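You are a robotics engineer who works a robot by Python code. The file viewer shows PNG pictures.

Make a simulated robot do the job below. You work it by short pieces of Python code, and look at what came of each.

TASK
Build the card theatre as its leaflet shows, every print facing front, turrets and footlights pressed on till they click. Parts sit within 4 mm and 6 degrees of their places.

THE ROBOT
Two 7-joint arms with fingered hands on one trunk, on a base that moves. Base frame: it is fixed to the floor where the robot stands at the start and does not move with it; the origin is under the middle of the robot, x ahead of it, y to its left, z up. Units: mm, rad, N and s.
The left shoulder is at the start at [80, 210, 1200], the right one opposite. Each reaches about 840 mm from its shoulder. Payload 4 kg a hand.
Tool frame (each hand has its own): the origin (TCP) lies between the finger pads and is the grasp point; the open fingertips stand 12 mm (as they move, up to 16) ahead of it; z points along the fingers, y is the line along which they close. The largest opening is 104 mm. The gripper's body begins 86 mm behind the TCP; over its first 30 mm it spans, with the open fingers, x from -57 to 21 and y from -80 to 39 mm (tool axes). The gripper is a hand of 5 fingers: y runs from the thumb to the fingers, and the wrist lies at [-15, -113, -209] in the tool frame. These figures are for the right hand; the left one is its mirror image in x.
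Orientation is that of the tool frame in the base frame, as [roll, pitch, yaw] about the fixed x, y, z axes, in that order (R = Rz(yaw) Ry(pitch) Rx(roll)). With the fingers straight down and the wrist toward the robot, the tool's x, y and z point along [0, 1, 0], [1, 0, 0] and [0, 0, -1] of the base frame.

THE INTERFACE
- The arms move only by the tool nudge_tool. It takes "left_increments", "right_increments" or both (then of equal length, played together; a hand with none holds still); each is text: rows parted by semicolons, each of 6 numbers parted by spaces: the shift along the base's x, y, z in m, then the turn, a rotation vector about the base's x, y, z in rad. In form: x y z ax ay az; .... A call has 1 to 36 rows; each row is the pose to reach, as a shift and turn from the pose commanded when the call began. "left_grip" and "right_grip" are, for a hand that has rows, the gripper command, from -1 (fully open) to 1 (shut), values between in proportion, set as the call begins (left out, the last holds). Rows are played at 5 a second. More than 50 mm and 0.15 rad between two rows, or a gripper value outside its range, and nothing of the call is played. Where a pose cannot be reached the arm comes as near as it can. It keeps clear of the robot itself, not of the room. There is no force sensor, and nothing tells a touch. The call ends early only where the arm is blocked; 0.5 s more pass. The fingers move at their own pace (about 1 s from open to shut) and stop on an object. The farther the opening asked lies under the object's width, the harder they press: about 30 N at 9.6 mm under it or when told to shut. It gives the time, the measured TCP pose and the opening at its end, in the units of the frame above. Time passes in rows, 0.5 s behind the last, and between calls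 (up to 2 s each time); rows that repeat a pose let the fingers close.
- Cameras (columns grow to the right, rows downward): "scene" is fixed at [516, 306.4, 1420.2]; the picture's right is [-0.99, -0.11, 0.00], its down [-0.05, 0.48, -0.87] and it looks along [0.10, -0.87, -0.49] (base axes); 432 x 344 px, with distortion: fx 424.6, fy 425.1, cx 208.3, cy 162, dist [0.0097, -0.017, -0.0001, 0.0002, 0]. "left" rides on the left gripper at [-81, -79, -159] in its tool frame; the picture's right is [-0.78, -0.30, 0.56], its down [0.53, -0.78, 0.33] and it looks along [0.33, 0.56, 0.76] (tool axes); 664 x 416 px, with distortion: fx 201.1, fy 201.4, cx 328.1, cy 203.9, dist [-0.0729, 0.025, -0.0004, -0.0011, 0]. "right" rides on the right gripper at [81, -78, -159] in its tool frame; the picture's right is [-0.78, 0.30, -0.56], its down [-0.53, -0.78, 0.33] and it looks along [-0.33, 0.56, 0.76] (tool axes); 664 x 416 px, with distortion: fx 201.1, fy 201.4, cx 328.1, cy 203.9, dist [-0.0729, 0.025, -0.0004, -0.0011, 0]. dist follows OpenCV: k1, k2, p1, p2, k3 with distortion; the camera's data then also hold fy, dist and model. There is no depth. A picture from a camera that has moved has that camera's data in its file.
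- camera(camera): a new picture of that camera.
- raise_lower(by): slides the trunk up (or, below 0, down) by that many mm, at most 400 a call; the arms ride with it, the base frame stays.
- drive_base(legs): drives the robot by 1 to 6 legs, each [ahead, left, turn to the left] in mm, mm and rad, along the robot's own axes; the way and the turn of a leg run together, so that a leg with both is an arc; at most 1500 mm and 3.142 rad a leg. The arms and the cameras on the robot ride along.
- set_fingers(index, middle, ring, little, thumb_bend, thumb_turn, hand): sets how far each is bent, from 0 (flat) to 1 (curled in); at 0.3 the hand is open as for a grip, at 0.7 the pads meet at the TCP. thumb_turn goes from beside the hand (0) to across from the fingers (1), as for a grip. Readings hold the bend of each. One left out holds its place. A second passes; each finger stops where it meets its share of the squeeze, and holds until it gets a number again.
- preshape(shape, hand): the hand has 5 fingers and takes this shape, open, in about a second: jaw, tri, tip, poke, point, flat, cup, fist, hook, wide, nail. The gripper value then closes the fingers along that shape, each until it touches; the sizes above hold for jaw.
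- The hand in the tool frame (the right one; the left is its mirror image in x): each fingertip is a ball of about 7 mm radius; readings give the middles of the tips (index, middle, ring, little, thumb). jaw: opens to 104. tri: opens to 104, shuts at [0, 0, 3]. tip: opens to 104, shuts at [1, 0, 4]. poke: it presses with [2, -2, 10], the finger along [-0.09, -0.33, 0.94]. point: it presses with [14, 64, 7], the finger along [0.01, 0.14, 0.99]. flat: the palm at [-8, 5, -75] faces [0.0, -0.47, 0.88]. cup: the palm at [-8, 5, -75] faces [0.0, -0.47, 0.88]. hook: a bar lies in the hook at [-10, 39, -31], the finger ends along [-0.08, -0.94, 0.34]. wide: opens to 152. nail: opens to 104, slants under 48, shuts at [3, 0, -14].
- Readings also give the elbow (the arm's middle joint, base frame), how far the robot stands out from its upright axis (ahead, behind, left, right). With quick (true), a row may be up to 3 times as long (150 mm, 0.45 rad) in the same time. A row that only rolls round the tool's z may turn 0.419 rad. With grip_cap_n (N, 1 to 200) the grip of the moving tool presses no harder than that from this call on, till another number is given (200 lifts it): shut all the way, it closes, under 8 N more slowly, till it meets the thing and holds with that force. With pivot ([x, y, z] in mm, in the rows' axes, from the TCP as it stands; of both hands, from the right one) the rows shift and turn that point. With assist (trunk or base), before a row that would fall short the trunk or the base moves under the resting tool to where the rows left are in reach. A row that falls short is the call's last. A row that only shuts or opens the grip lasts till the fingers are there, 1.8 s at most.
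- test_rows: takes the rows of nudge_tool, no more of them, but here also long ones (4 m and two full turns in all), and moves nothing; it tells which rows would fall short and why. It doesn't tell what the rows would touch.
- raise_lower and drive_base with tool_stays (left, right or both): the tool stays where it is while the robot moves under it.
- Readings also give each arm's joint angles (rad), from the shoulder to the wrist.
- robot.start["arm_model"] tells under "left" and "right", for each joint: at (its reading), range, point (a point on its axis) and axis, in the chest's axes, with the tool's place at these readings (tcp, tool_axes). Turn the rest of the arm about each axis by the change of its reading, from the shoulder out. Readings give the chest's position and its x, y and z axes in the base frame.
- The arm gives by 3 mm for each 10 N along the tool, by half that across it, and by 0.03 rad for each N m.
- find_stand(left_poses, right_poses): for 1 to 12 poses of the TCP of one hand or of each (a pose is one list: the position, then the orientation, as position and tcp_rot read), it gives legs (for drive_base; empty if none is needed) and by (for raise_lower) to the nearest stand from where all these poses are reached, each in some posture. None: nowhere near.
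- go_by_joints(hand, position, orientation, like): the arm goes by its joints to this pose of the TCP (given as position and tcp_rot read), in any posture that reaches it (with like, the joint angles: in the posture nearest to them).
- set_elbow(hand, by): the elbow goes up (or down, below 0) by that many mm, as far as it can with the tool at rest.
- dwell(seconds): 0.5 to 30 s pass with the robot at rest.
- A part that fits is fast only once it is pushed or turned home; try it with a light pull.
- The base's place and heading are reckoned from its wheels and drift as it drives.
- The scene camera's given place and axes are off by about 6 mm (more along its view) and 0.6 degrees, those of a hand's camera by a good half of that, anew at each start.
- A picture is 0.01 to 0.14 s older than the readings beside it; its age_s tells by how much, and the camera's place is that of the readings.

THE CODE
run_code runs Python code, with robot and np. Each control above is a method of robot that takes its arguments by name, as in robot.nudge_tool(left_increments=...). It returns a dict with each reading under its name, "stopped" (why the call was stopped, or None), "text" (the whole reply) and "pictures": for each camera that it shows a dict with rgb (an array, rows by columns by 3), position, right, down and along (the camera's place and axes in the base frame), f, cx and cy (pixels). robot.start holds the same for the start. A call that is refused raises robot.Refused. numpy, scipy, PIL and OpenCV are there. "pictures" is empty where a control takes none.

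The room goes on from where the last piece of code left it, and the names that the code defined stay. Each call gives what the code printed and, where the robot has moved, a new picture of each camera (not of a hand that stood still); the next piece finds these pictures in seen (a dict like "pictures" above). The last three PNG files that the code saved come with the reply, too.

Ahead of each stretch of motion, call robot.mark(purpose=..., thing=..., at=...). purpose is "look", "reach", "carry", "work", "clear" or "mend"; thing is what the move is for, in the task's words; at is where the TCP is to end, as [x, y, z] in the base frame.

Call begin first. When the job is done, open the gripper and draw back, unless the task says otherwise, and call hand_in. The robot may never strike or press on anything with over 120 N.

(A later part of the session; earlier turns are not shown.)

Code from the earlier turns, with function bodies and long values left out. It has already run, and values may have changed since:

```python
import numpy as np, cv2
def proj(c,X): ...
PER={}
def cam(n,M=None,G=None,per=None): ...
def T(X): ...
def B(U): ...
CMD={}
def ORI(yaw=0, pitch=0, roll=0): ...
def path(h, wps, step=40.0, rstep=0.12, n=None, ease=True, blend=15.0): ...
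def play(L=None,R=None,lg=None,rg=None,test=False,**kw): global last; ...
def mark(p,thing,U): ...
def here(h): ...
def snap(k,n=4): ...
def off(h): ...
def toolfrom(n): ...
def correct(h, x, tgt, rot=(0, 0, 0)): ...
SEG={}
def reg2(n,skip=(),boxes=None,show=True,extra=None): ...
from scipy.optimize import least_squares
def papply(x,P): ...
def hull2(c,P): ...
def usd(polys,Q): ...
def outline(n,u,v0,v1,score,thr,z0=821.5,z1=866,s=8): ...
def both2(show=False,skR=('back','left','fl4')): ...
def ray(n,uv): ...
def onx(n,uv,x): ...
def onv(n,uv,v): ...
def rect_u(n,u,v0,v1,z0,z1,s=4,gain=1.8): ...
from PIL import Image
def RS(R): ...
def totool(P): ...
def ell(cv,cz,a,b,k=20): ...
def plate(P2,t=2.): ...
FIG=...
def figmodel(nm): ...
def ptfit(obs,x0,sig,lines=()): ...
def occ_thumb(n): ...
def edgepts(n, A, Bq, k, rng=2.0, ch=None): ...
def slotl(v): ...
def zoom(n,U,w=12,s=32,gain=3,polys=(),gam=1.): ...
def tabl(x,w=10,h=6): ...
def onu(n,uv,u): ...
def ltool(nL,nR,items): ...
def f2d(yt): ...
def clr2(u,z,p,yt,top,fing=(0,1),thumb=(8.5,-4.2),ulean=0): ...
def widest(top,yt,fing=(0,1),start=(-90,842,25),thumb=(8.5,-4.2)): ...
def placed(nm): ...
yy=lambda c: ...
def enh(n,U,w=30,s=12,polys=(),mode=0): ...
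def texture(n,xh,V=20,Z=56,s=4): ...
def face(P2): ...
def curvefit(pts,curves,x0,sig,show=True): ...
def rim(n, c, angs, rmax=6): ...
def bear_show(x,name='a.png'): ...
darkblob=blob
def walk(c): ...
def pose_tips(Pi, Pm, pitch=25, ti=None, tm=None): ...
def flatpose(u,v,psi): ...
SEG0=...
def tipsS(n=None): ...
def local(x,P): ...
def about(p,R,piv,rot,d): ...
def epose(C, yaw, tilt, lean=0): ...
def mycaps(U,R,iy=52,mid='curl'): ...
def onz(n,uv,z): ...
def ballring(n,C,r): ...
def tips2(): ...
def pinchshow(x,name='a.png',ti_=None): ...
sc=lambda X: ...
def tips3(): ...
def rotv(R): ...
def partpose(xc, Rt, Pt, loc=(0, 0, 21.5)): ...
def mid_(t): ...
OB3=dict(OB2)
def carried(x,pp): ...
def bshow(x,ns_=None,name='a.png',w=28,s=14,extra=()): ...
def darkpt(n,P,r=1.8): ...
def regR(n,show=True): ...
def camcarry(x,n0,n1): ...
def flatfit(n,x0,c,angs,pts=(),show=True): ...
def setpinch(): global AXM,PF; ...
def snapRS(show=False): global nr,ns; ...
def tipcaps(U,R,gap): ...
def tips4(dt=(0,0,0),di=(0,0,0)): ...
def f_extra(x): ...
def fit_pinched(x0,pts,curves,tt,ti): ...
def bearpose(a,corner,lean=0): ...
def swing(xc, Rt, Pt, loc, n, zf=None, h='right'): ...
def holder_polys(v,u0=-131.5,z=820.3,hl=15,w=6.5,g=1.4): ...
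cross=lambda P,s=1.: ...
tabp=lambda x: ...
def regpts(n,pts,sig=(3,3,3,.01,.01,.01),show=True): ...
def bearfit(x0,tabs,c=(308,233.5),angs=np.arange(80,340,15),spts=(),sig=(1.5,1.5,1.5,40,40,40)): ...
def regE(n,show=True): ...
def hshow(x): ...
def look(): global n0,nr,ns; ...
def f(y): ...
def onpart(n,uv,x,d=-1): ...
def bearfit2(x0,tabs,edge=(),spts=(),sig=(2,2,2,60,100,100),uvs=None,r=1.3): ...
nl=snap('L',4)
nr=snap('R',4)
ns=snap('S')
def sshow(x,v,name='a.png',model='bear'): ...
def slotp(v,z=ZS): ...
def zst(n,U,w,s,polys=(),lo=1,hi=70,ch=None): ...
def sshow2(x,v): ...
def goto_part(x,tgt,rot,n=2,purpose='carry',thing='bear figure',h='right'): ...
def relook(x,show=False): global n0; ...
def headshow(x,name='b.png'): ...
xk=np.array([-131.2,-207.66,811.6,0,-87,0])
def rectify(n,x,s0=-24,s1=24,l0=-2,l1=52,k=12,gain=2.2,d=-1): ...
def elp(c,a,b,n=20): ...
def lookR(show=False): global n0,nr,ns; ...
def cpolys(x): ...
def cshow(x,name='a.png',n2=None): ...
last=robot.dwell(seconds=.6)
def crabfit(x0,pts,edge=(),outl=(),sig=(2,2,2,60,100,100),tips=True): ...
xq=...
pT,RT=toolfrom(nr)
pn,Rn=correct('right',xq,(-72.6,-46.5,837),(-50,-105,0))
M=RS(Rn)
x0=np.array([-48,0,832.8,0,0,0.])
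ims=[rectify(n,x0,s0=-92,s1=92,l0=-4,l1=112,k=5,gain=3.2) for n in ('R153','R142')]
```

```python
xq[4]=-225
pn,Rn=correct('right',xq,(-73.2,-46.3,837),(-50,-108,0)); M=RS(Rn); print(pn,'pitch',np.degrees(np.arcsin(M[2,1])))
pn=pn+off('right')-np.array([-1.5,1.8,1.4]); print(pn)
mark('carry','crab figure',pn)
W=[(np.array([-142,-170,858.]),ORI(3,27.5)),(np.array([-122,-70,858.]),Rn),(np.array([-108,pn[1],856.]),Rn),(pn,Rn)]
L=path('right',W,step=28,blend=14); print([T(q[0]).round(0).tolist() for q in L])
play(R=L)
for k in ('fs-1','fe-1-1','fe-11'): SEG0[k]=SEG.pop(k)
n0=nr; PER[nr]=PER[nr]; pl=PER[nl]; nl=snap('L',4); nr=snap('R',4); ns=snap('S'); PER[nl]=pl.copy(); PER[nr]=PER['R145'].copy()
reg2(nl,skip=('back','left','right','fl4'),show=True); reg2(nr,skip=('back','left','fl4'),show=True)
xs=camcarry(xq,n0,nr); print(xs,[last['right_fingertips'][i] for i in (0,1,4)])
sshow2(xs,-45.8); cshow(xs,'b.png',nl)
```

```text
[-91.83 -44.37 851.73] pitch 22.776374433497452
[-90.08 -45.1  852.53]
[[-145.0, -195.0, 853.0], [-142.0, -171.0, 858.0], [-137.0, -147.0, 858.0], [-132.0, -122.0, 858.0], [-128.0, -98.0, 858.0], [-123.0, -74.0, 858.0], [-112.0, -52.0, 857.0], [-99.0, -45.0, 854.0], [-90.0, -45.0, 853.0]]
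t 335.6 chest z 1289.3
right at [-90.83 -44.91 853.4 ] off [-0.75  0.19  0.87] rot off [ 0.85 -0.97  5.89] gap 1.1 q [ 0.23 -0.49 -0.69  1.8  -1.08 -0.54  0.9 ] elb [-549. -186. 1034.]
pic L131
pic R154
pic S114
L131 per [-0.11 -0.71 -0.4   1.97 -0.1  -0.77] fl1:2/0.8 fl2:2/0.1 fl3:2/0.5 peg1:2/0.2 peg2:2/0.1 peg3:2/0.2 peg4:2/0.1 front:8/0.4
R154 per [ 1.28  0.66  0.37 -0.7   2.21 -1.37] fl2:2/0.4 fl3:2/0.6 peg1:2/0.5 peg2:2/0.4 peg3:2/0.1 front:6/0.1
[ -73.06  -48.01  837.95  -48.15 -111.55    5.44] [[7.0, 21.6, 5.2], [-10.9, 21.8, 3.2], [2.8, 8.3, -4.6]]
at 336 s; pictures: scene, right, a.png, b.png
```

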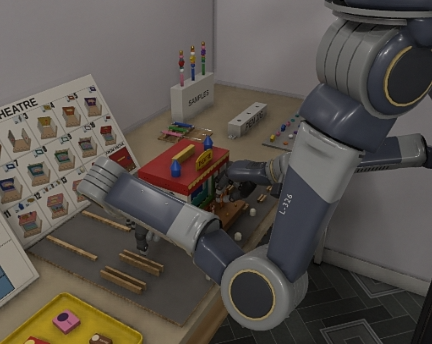

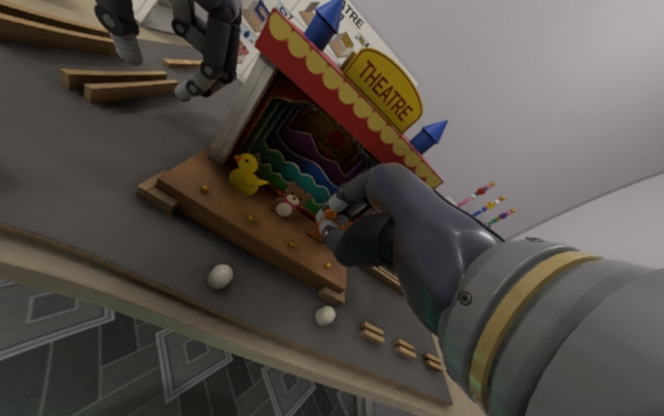

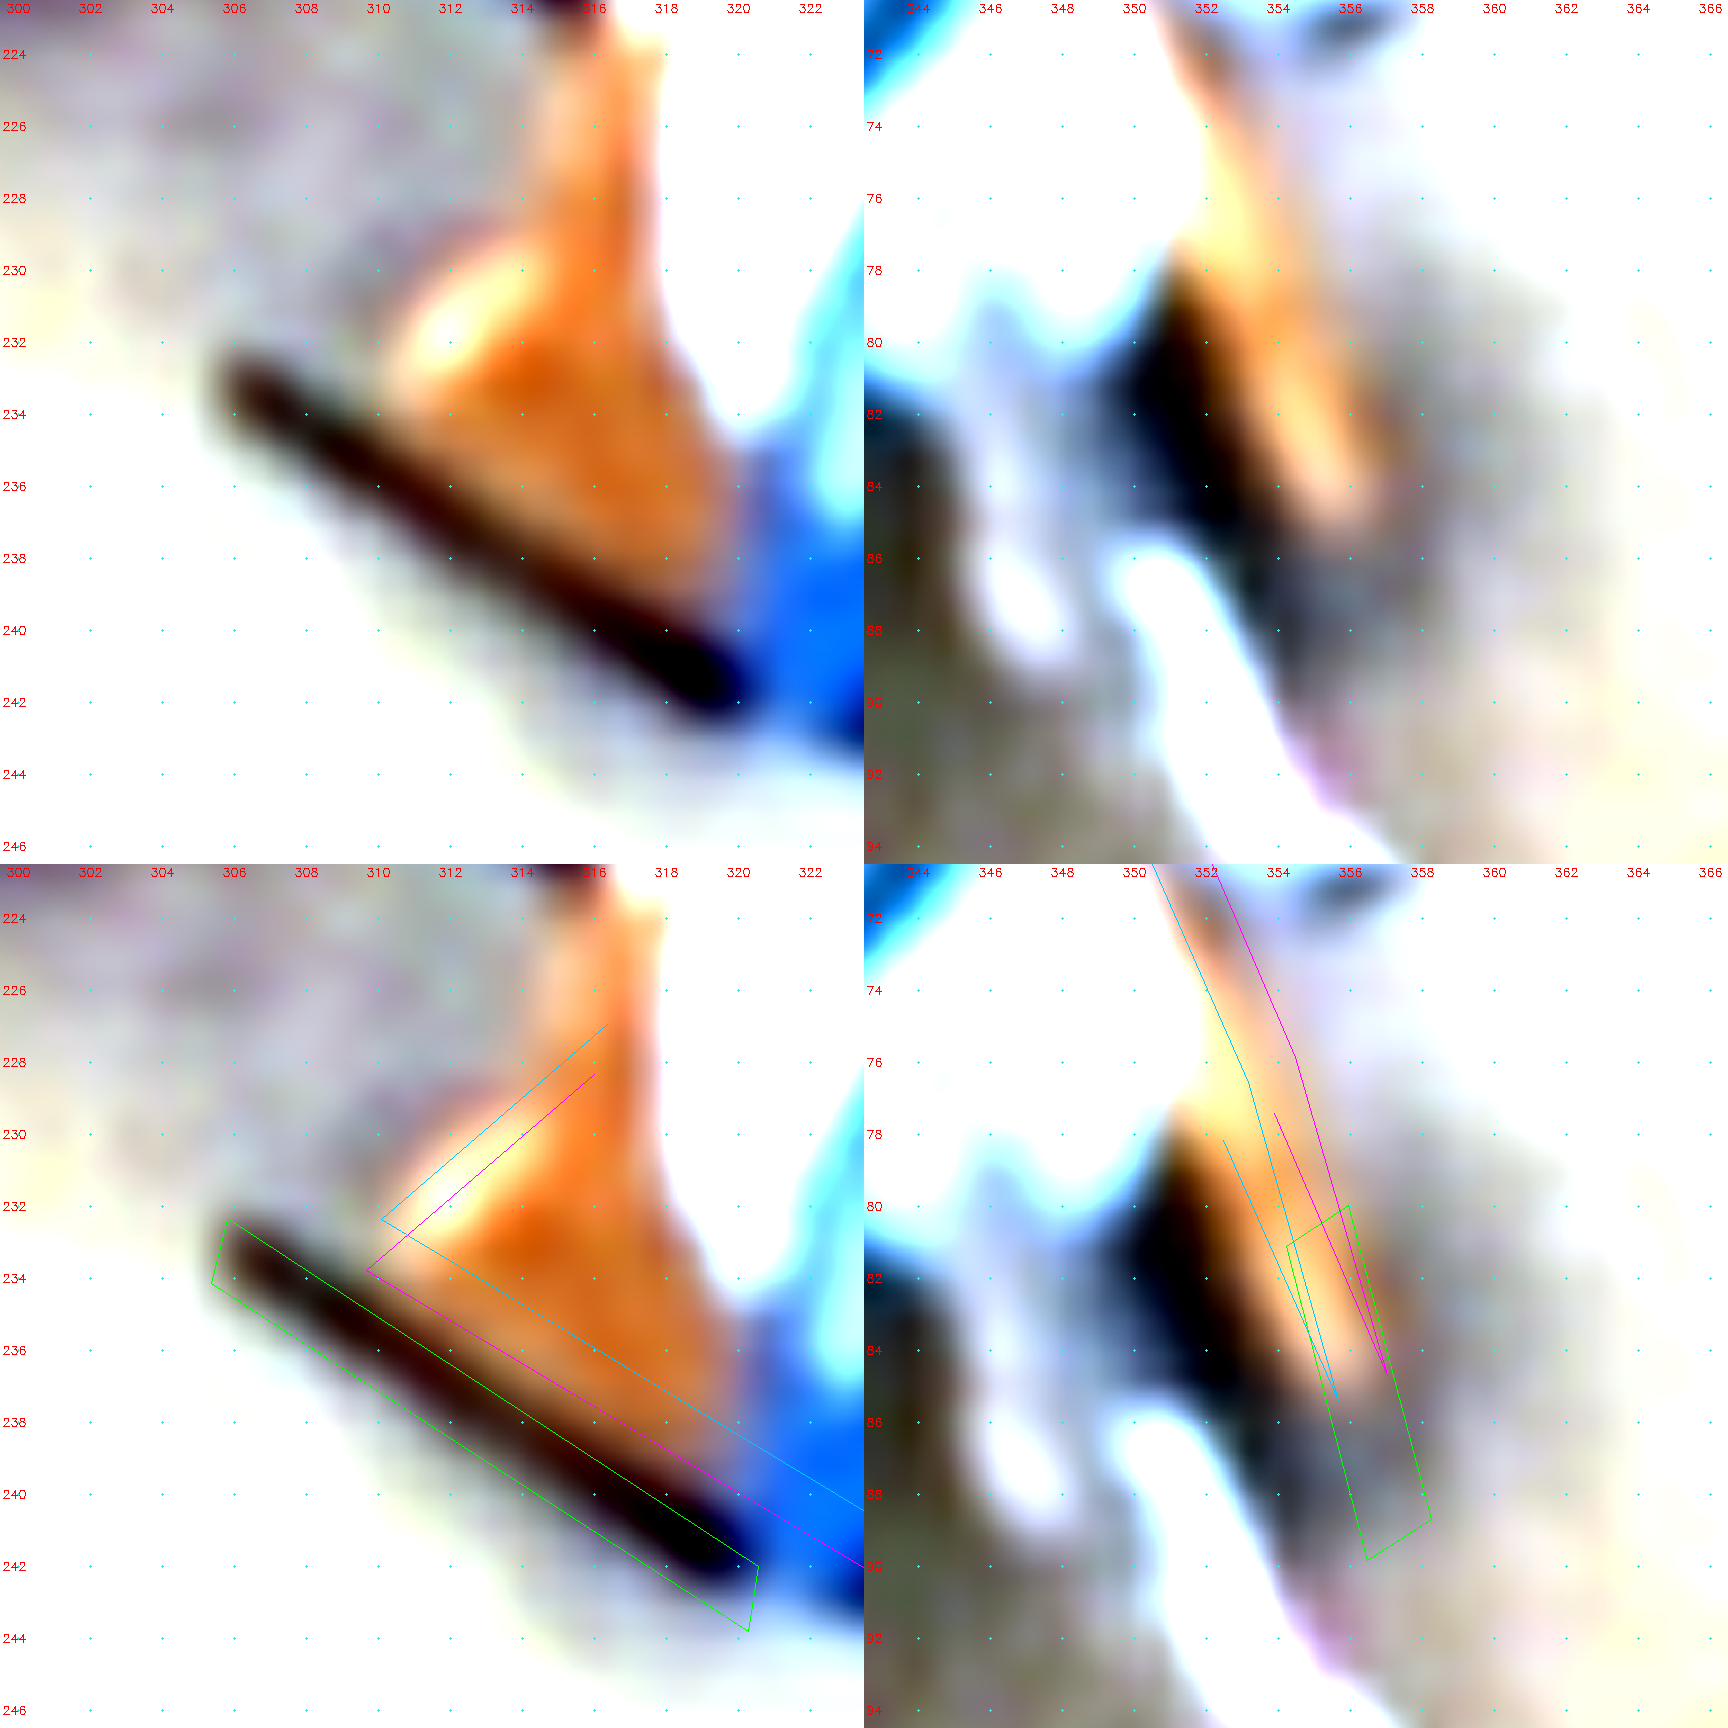

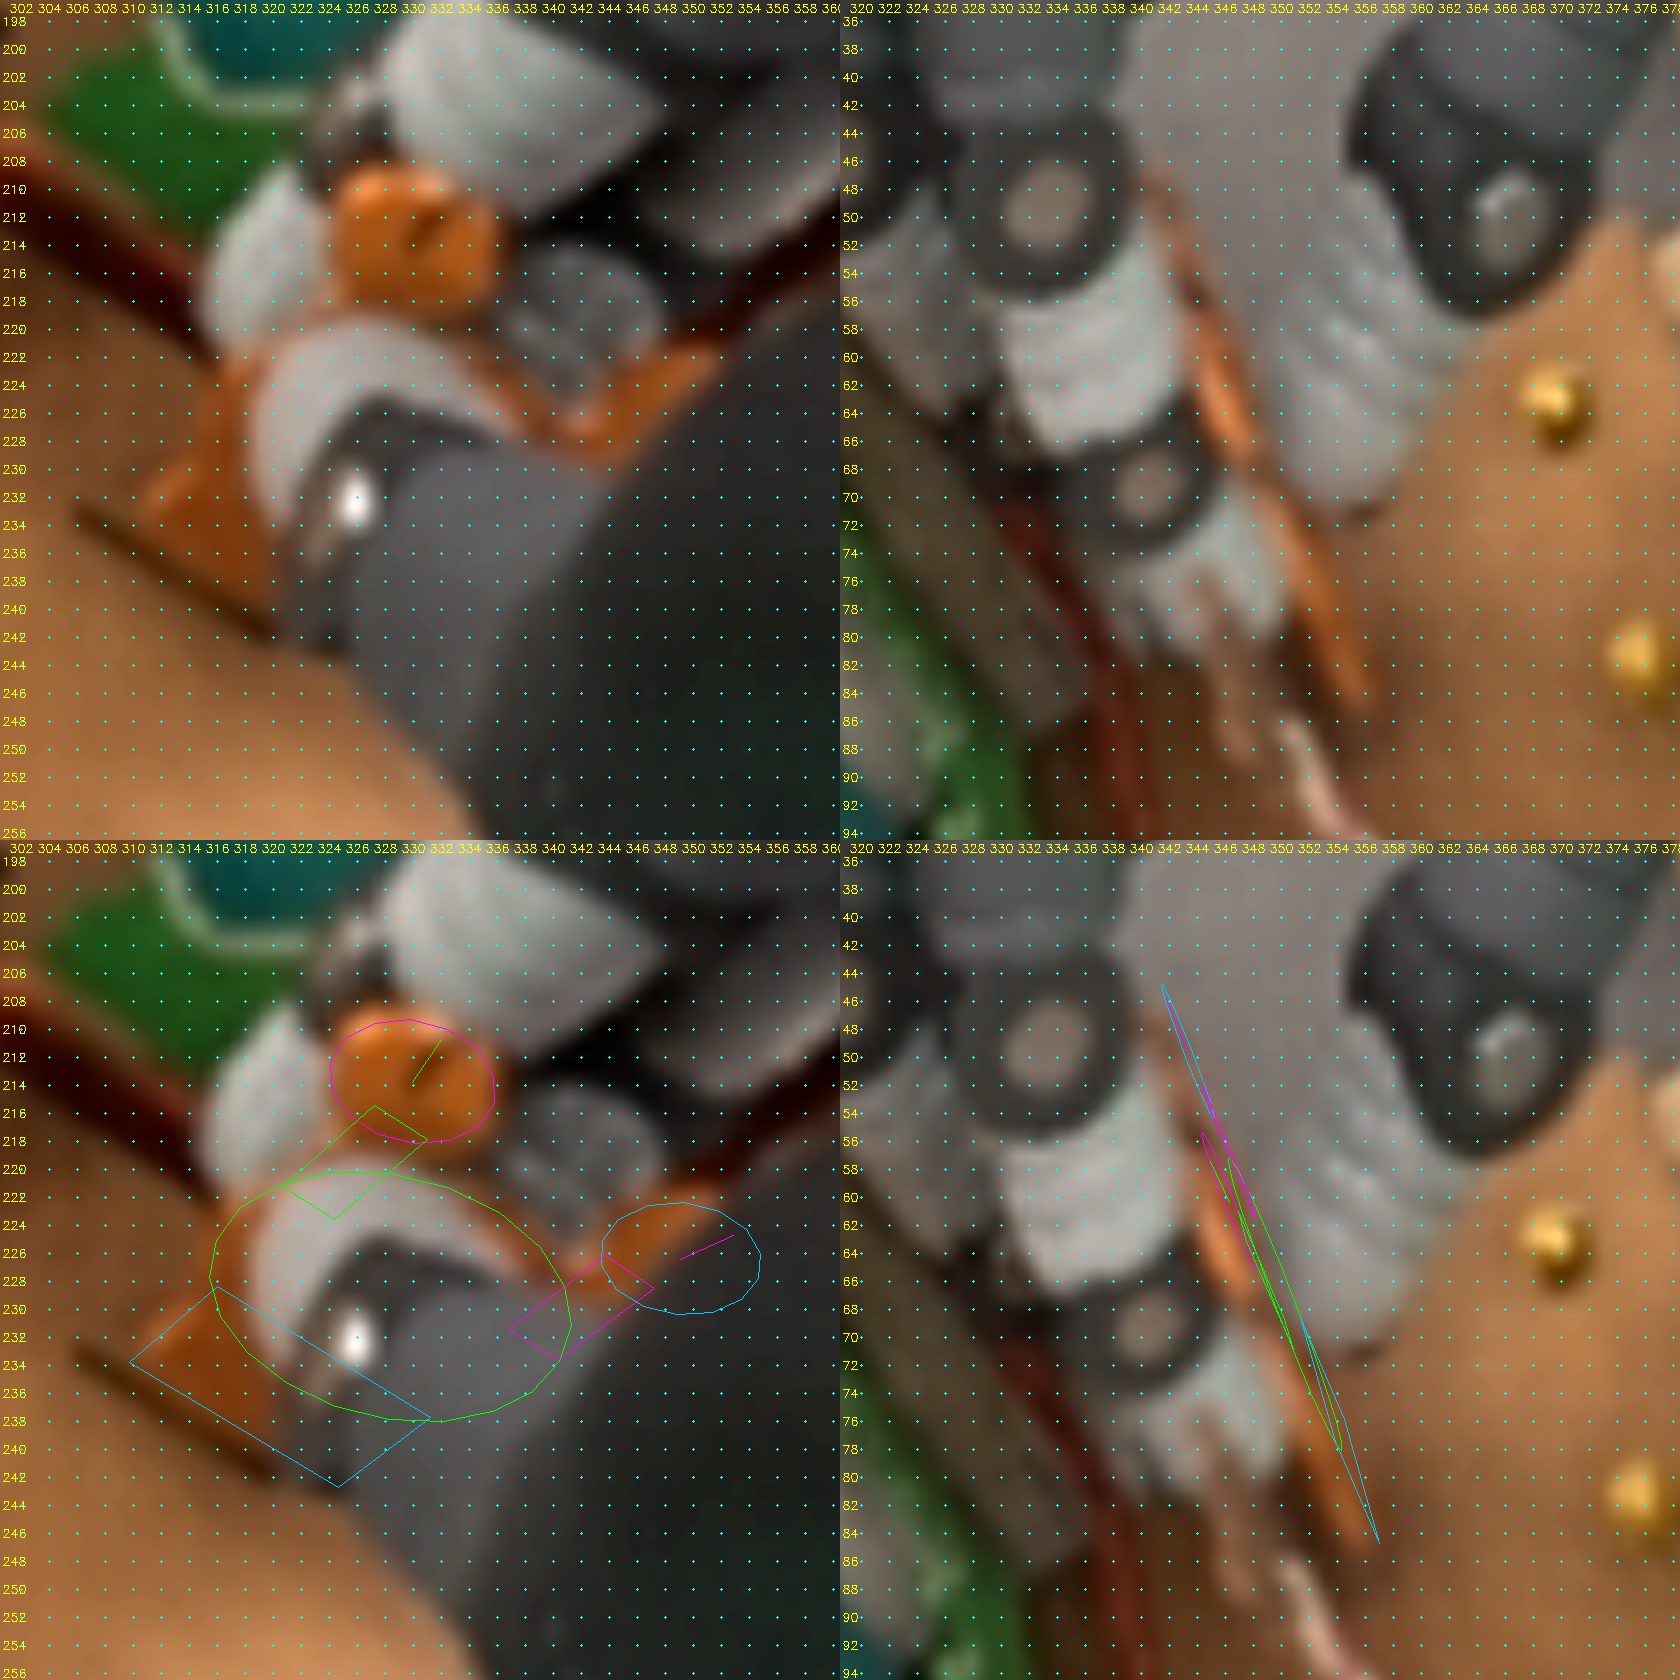

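```python
xs=crabfit(xs,[(nr,(-1,12.5,40.7),(331,212.9),.3),(nr,(-1,10,0),(310.1,233.9),.3),(nl,(0,10,0),(355.7,85.0),(.2,.6)),(nl,(0,-13,44),(340.7,47.0),(.3,.8))],
 edge=[(nr,(-1,10,0),(-1,-10,0),(318,238.9)),(nl,(0,10,0),(0,10,9),(354.6,82)),(nl,(0,17.5,36),(0,17.5,42),(345.7,64))],
 outl=[(nr,1,[(323.8,212),(329,208.4),(336.4,214)]),(nr,2,[(344,224),(348,221.3)])],tips=False)
print(papply(xs,(0,10,0)),papply(xs,(0,-10,0)))
sshow2(xs,-45.8)
```

```text
x [ -72.2  -49.   837.2  -53.5 -116.3  -10.3] sd [ 0.4  0.3  0.3  9.6  8.  15.7] 
res [ 0.  -0.7  0.1  0.3  0.7  0.8 -0.2 -1.3 -0.3 -0.8  0.3  1.5  0.   0.8 -0.3  0.5  0.4 -0.5 -0.4 -0.1 -0.  -0.2]
[-72.08 -39.03 836.68] [-72.34 -59.   837.74]
at 336 s; pictures: a.png
```

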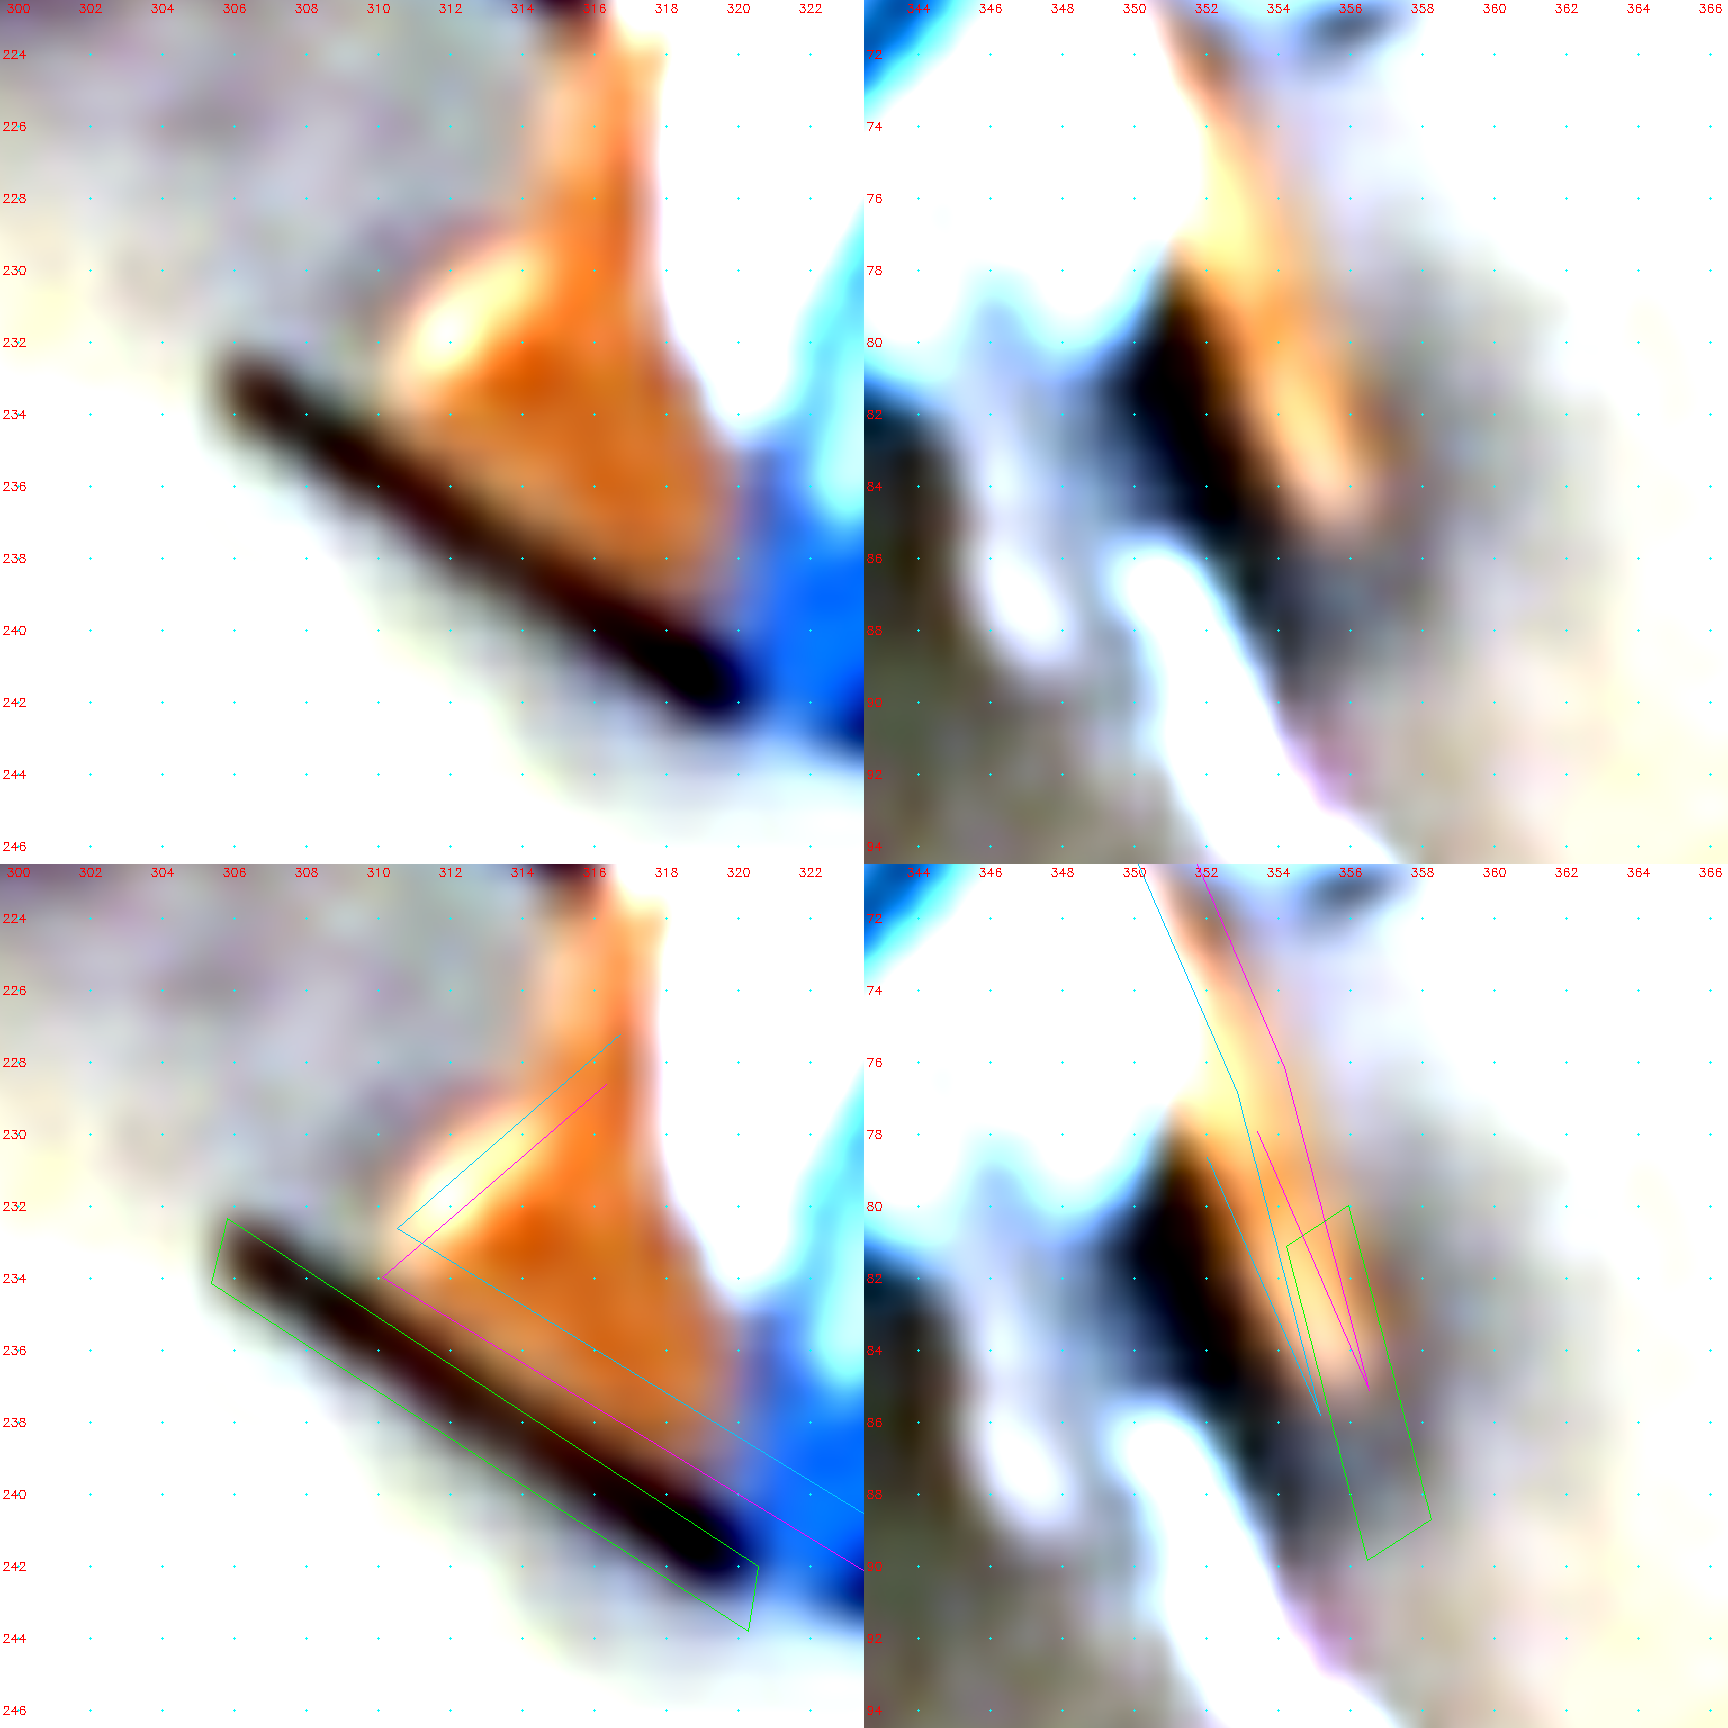

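```python
goto_part(xs,(-71.7,-46.7,834.6),(-70,-110,0),thing='crab figure')
xs=relook(xs,True); sshow2(xs,-45.8)
```

```text
t 336.4 chest z 1289.3
right at [-90.09 -41.18 851.6 ] off [-0.6   1.5   1.63] rot off [-1.51  3.71 -3.59] gap 1.1 q [ 0.24 -0.48 -0.72  1.78 -1.08 -0.57  0.89] elb [-548. -189. 1030.]
pic L132
pic R155
pic S115
L132 per [ 0.01 -0.61 -0.45  1.8   0.31 -1.17] fl1:2/0.8 fl2:2/0.1 fl3:2/0.4 peg1:2/0.2 peg2:2/0.3 peg3:2/0.3 peg4:2/0.2 front:7/0.5 left:3/0.5
R155 per [ 0.47 -0.01  0.46  0.45  0.8  -1.14] fl2:2/0.4 fl3:2/0.7 peg1:2/0.3 peg2:2/0.2 peg3:2/0.1 front:6/0.2
x [ -71.3  -46.3  834.2  -70.6 -104.3   -8.3] corners [-71.2 -36.3 833.5] [-71.4 -56.3 834.9] [[7.0, 21.6, 5.2], [-10.9, 21.8, 3.2], [2.8, 8.3, -4.6]]
at 336 s; pictures: scene, a.png
```

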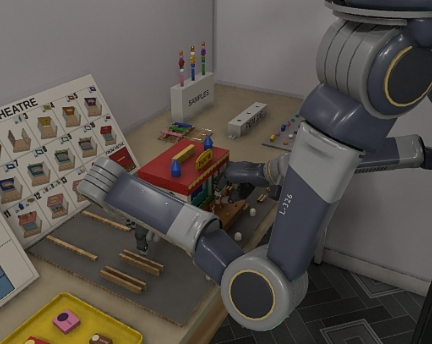

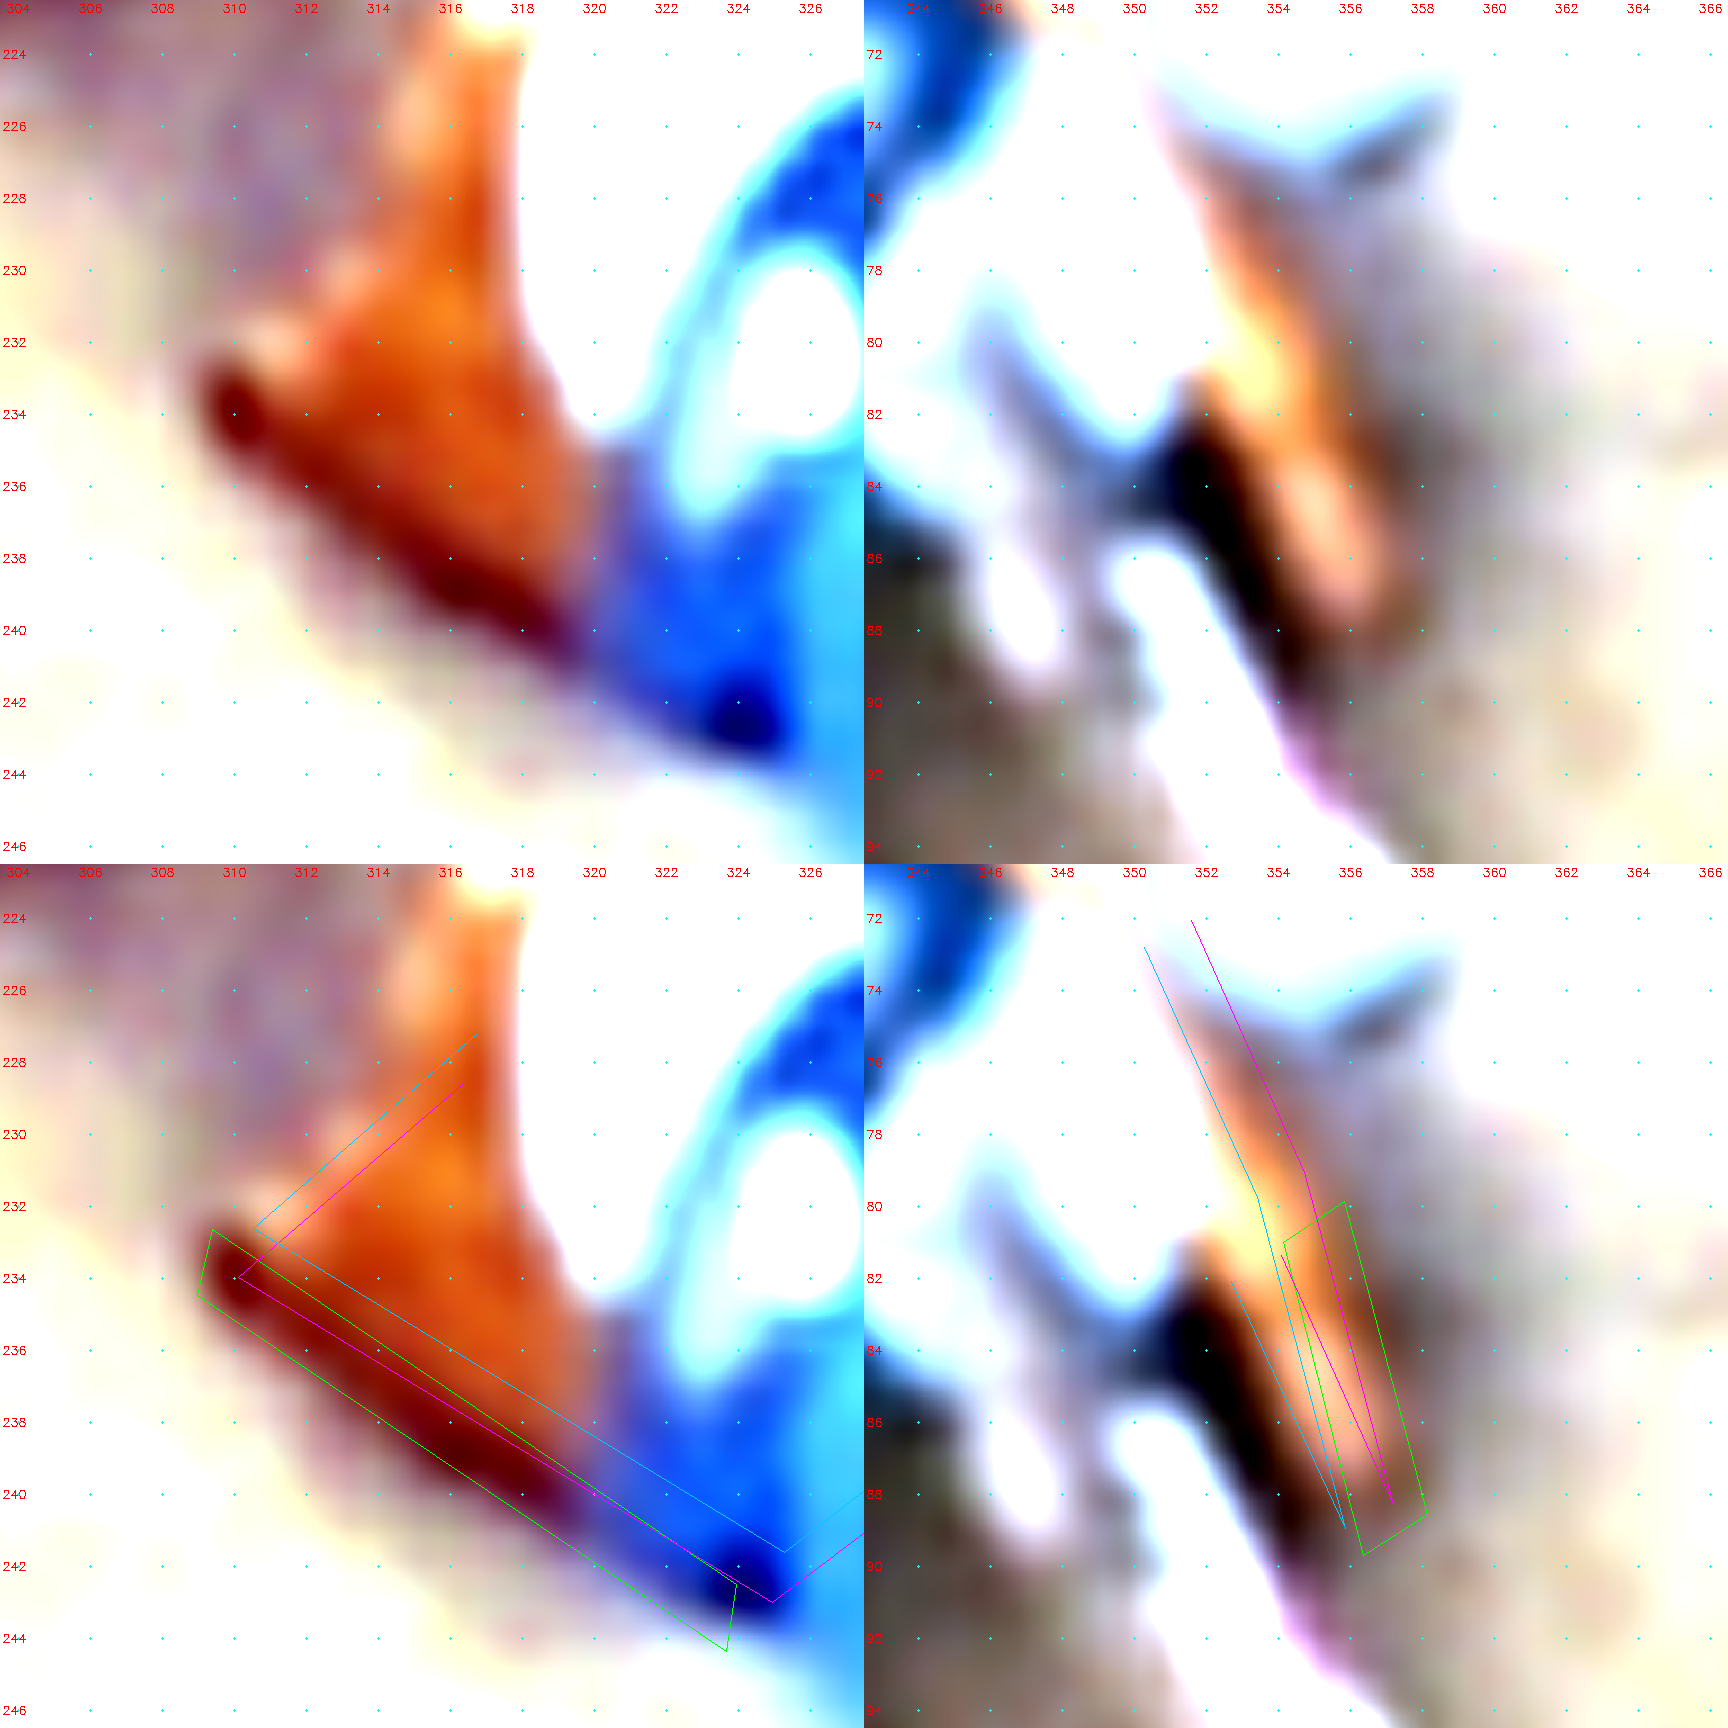

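```python
p=here('right'); Rc=CMD['right'][1]
mark('carry','crab figure',p+[-.3,.6,-4.5])
play(R=[(B(p+np.array(d,float)),Rc) for d in [(-.3,0,-1),(-.3,.2,-2),(-.3,.6,-2.8),(-.3,.6,-4.5)]])
xs=relook(xs,False); sshow2(xs,-45.8); cshow(xs,'b.png',nl)
sl_=lambda x:(darkblob(nr,proj(cam(nr),B(papply(x,(-1,12.5,40.7)))),1.5)-proj(cam(nr),B(papply(x,(-1,12.5,40.7))))).round(1)
print(sl_(xs))
```

```text
t 337.5 chest z 1289.3
right at [-92.01 -39.85 846.6 ] off [-2.21  2.23  1.13] rot off [-1.51  3.71 -3.59] gap 1.3 q [ 0.24 -0.48 -0.72  1.77 -1.1  -0.56  0.91] elb [-545. -189. 1031.]
pic L133
pic R156
pic S116
x [ -72.3  -45.5  829.3  -70.2 -102.9   -6.8] corners [-72.2 -35.5 828.6] [-72.4 -55.5 830. ] [[7.0, 21.6, 5.2], [-10.9, 21.8, 3.2], [2.8, 8.3, -4.6]]
[-0.6  0.6]
at 338 s; pictures: scene, right, a.png, b.png
```

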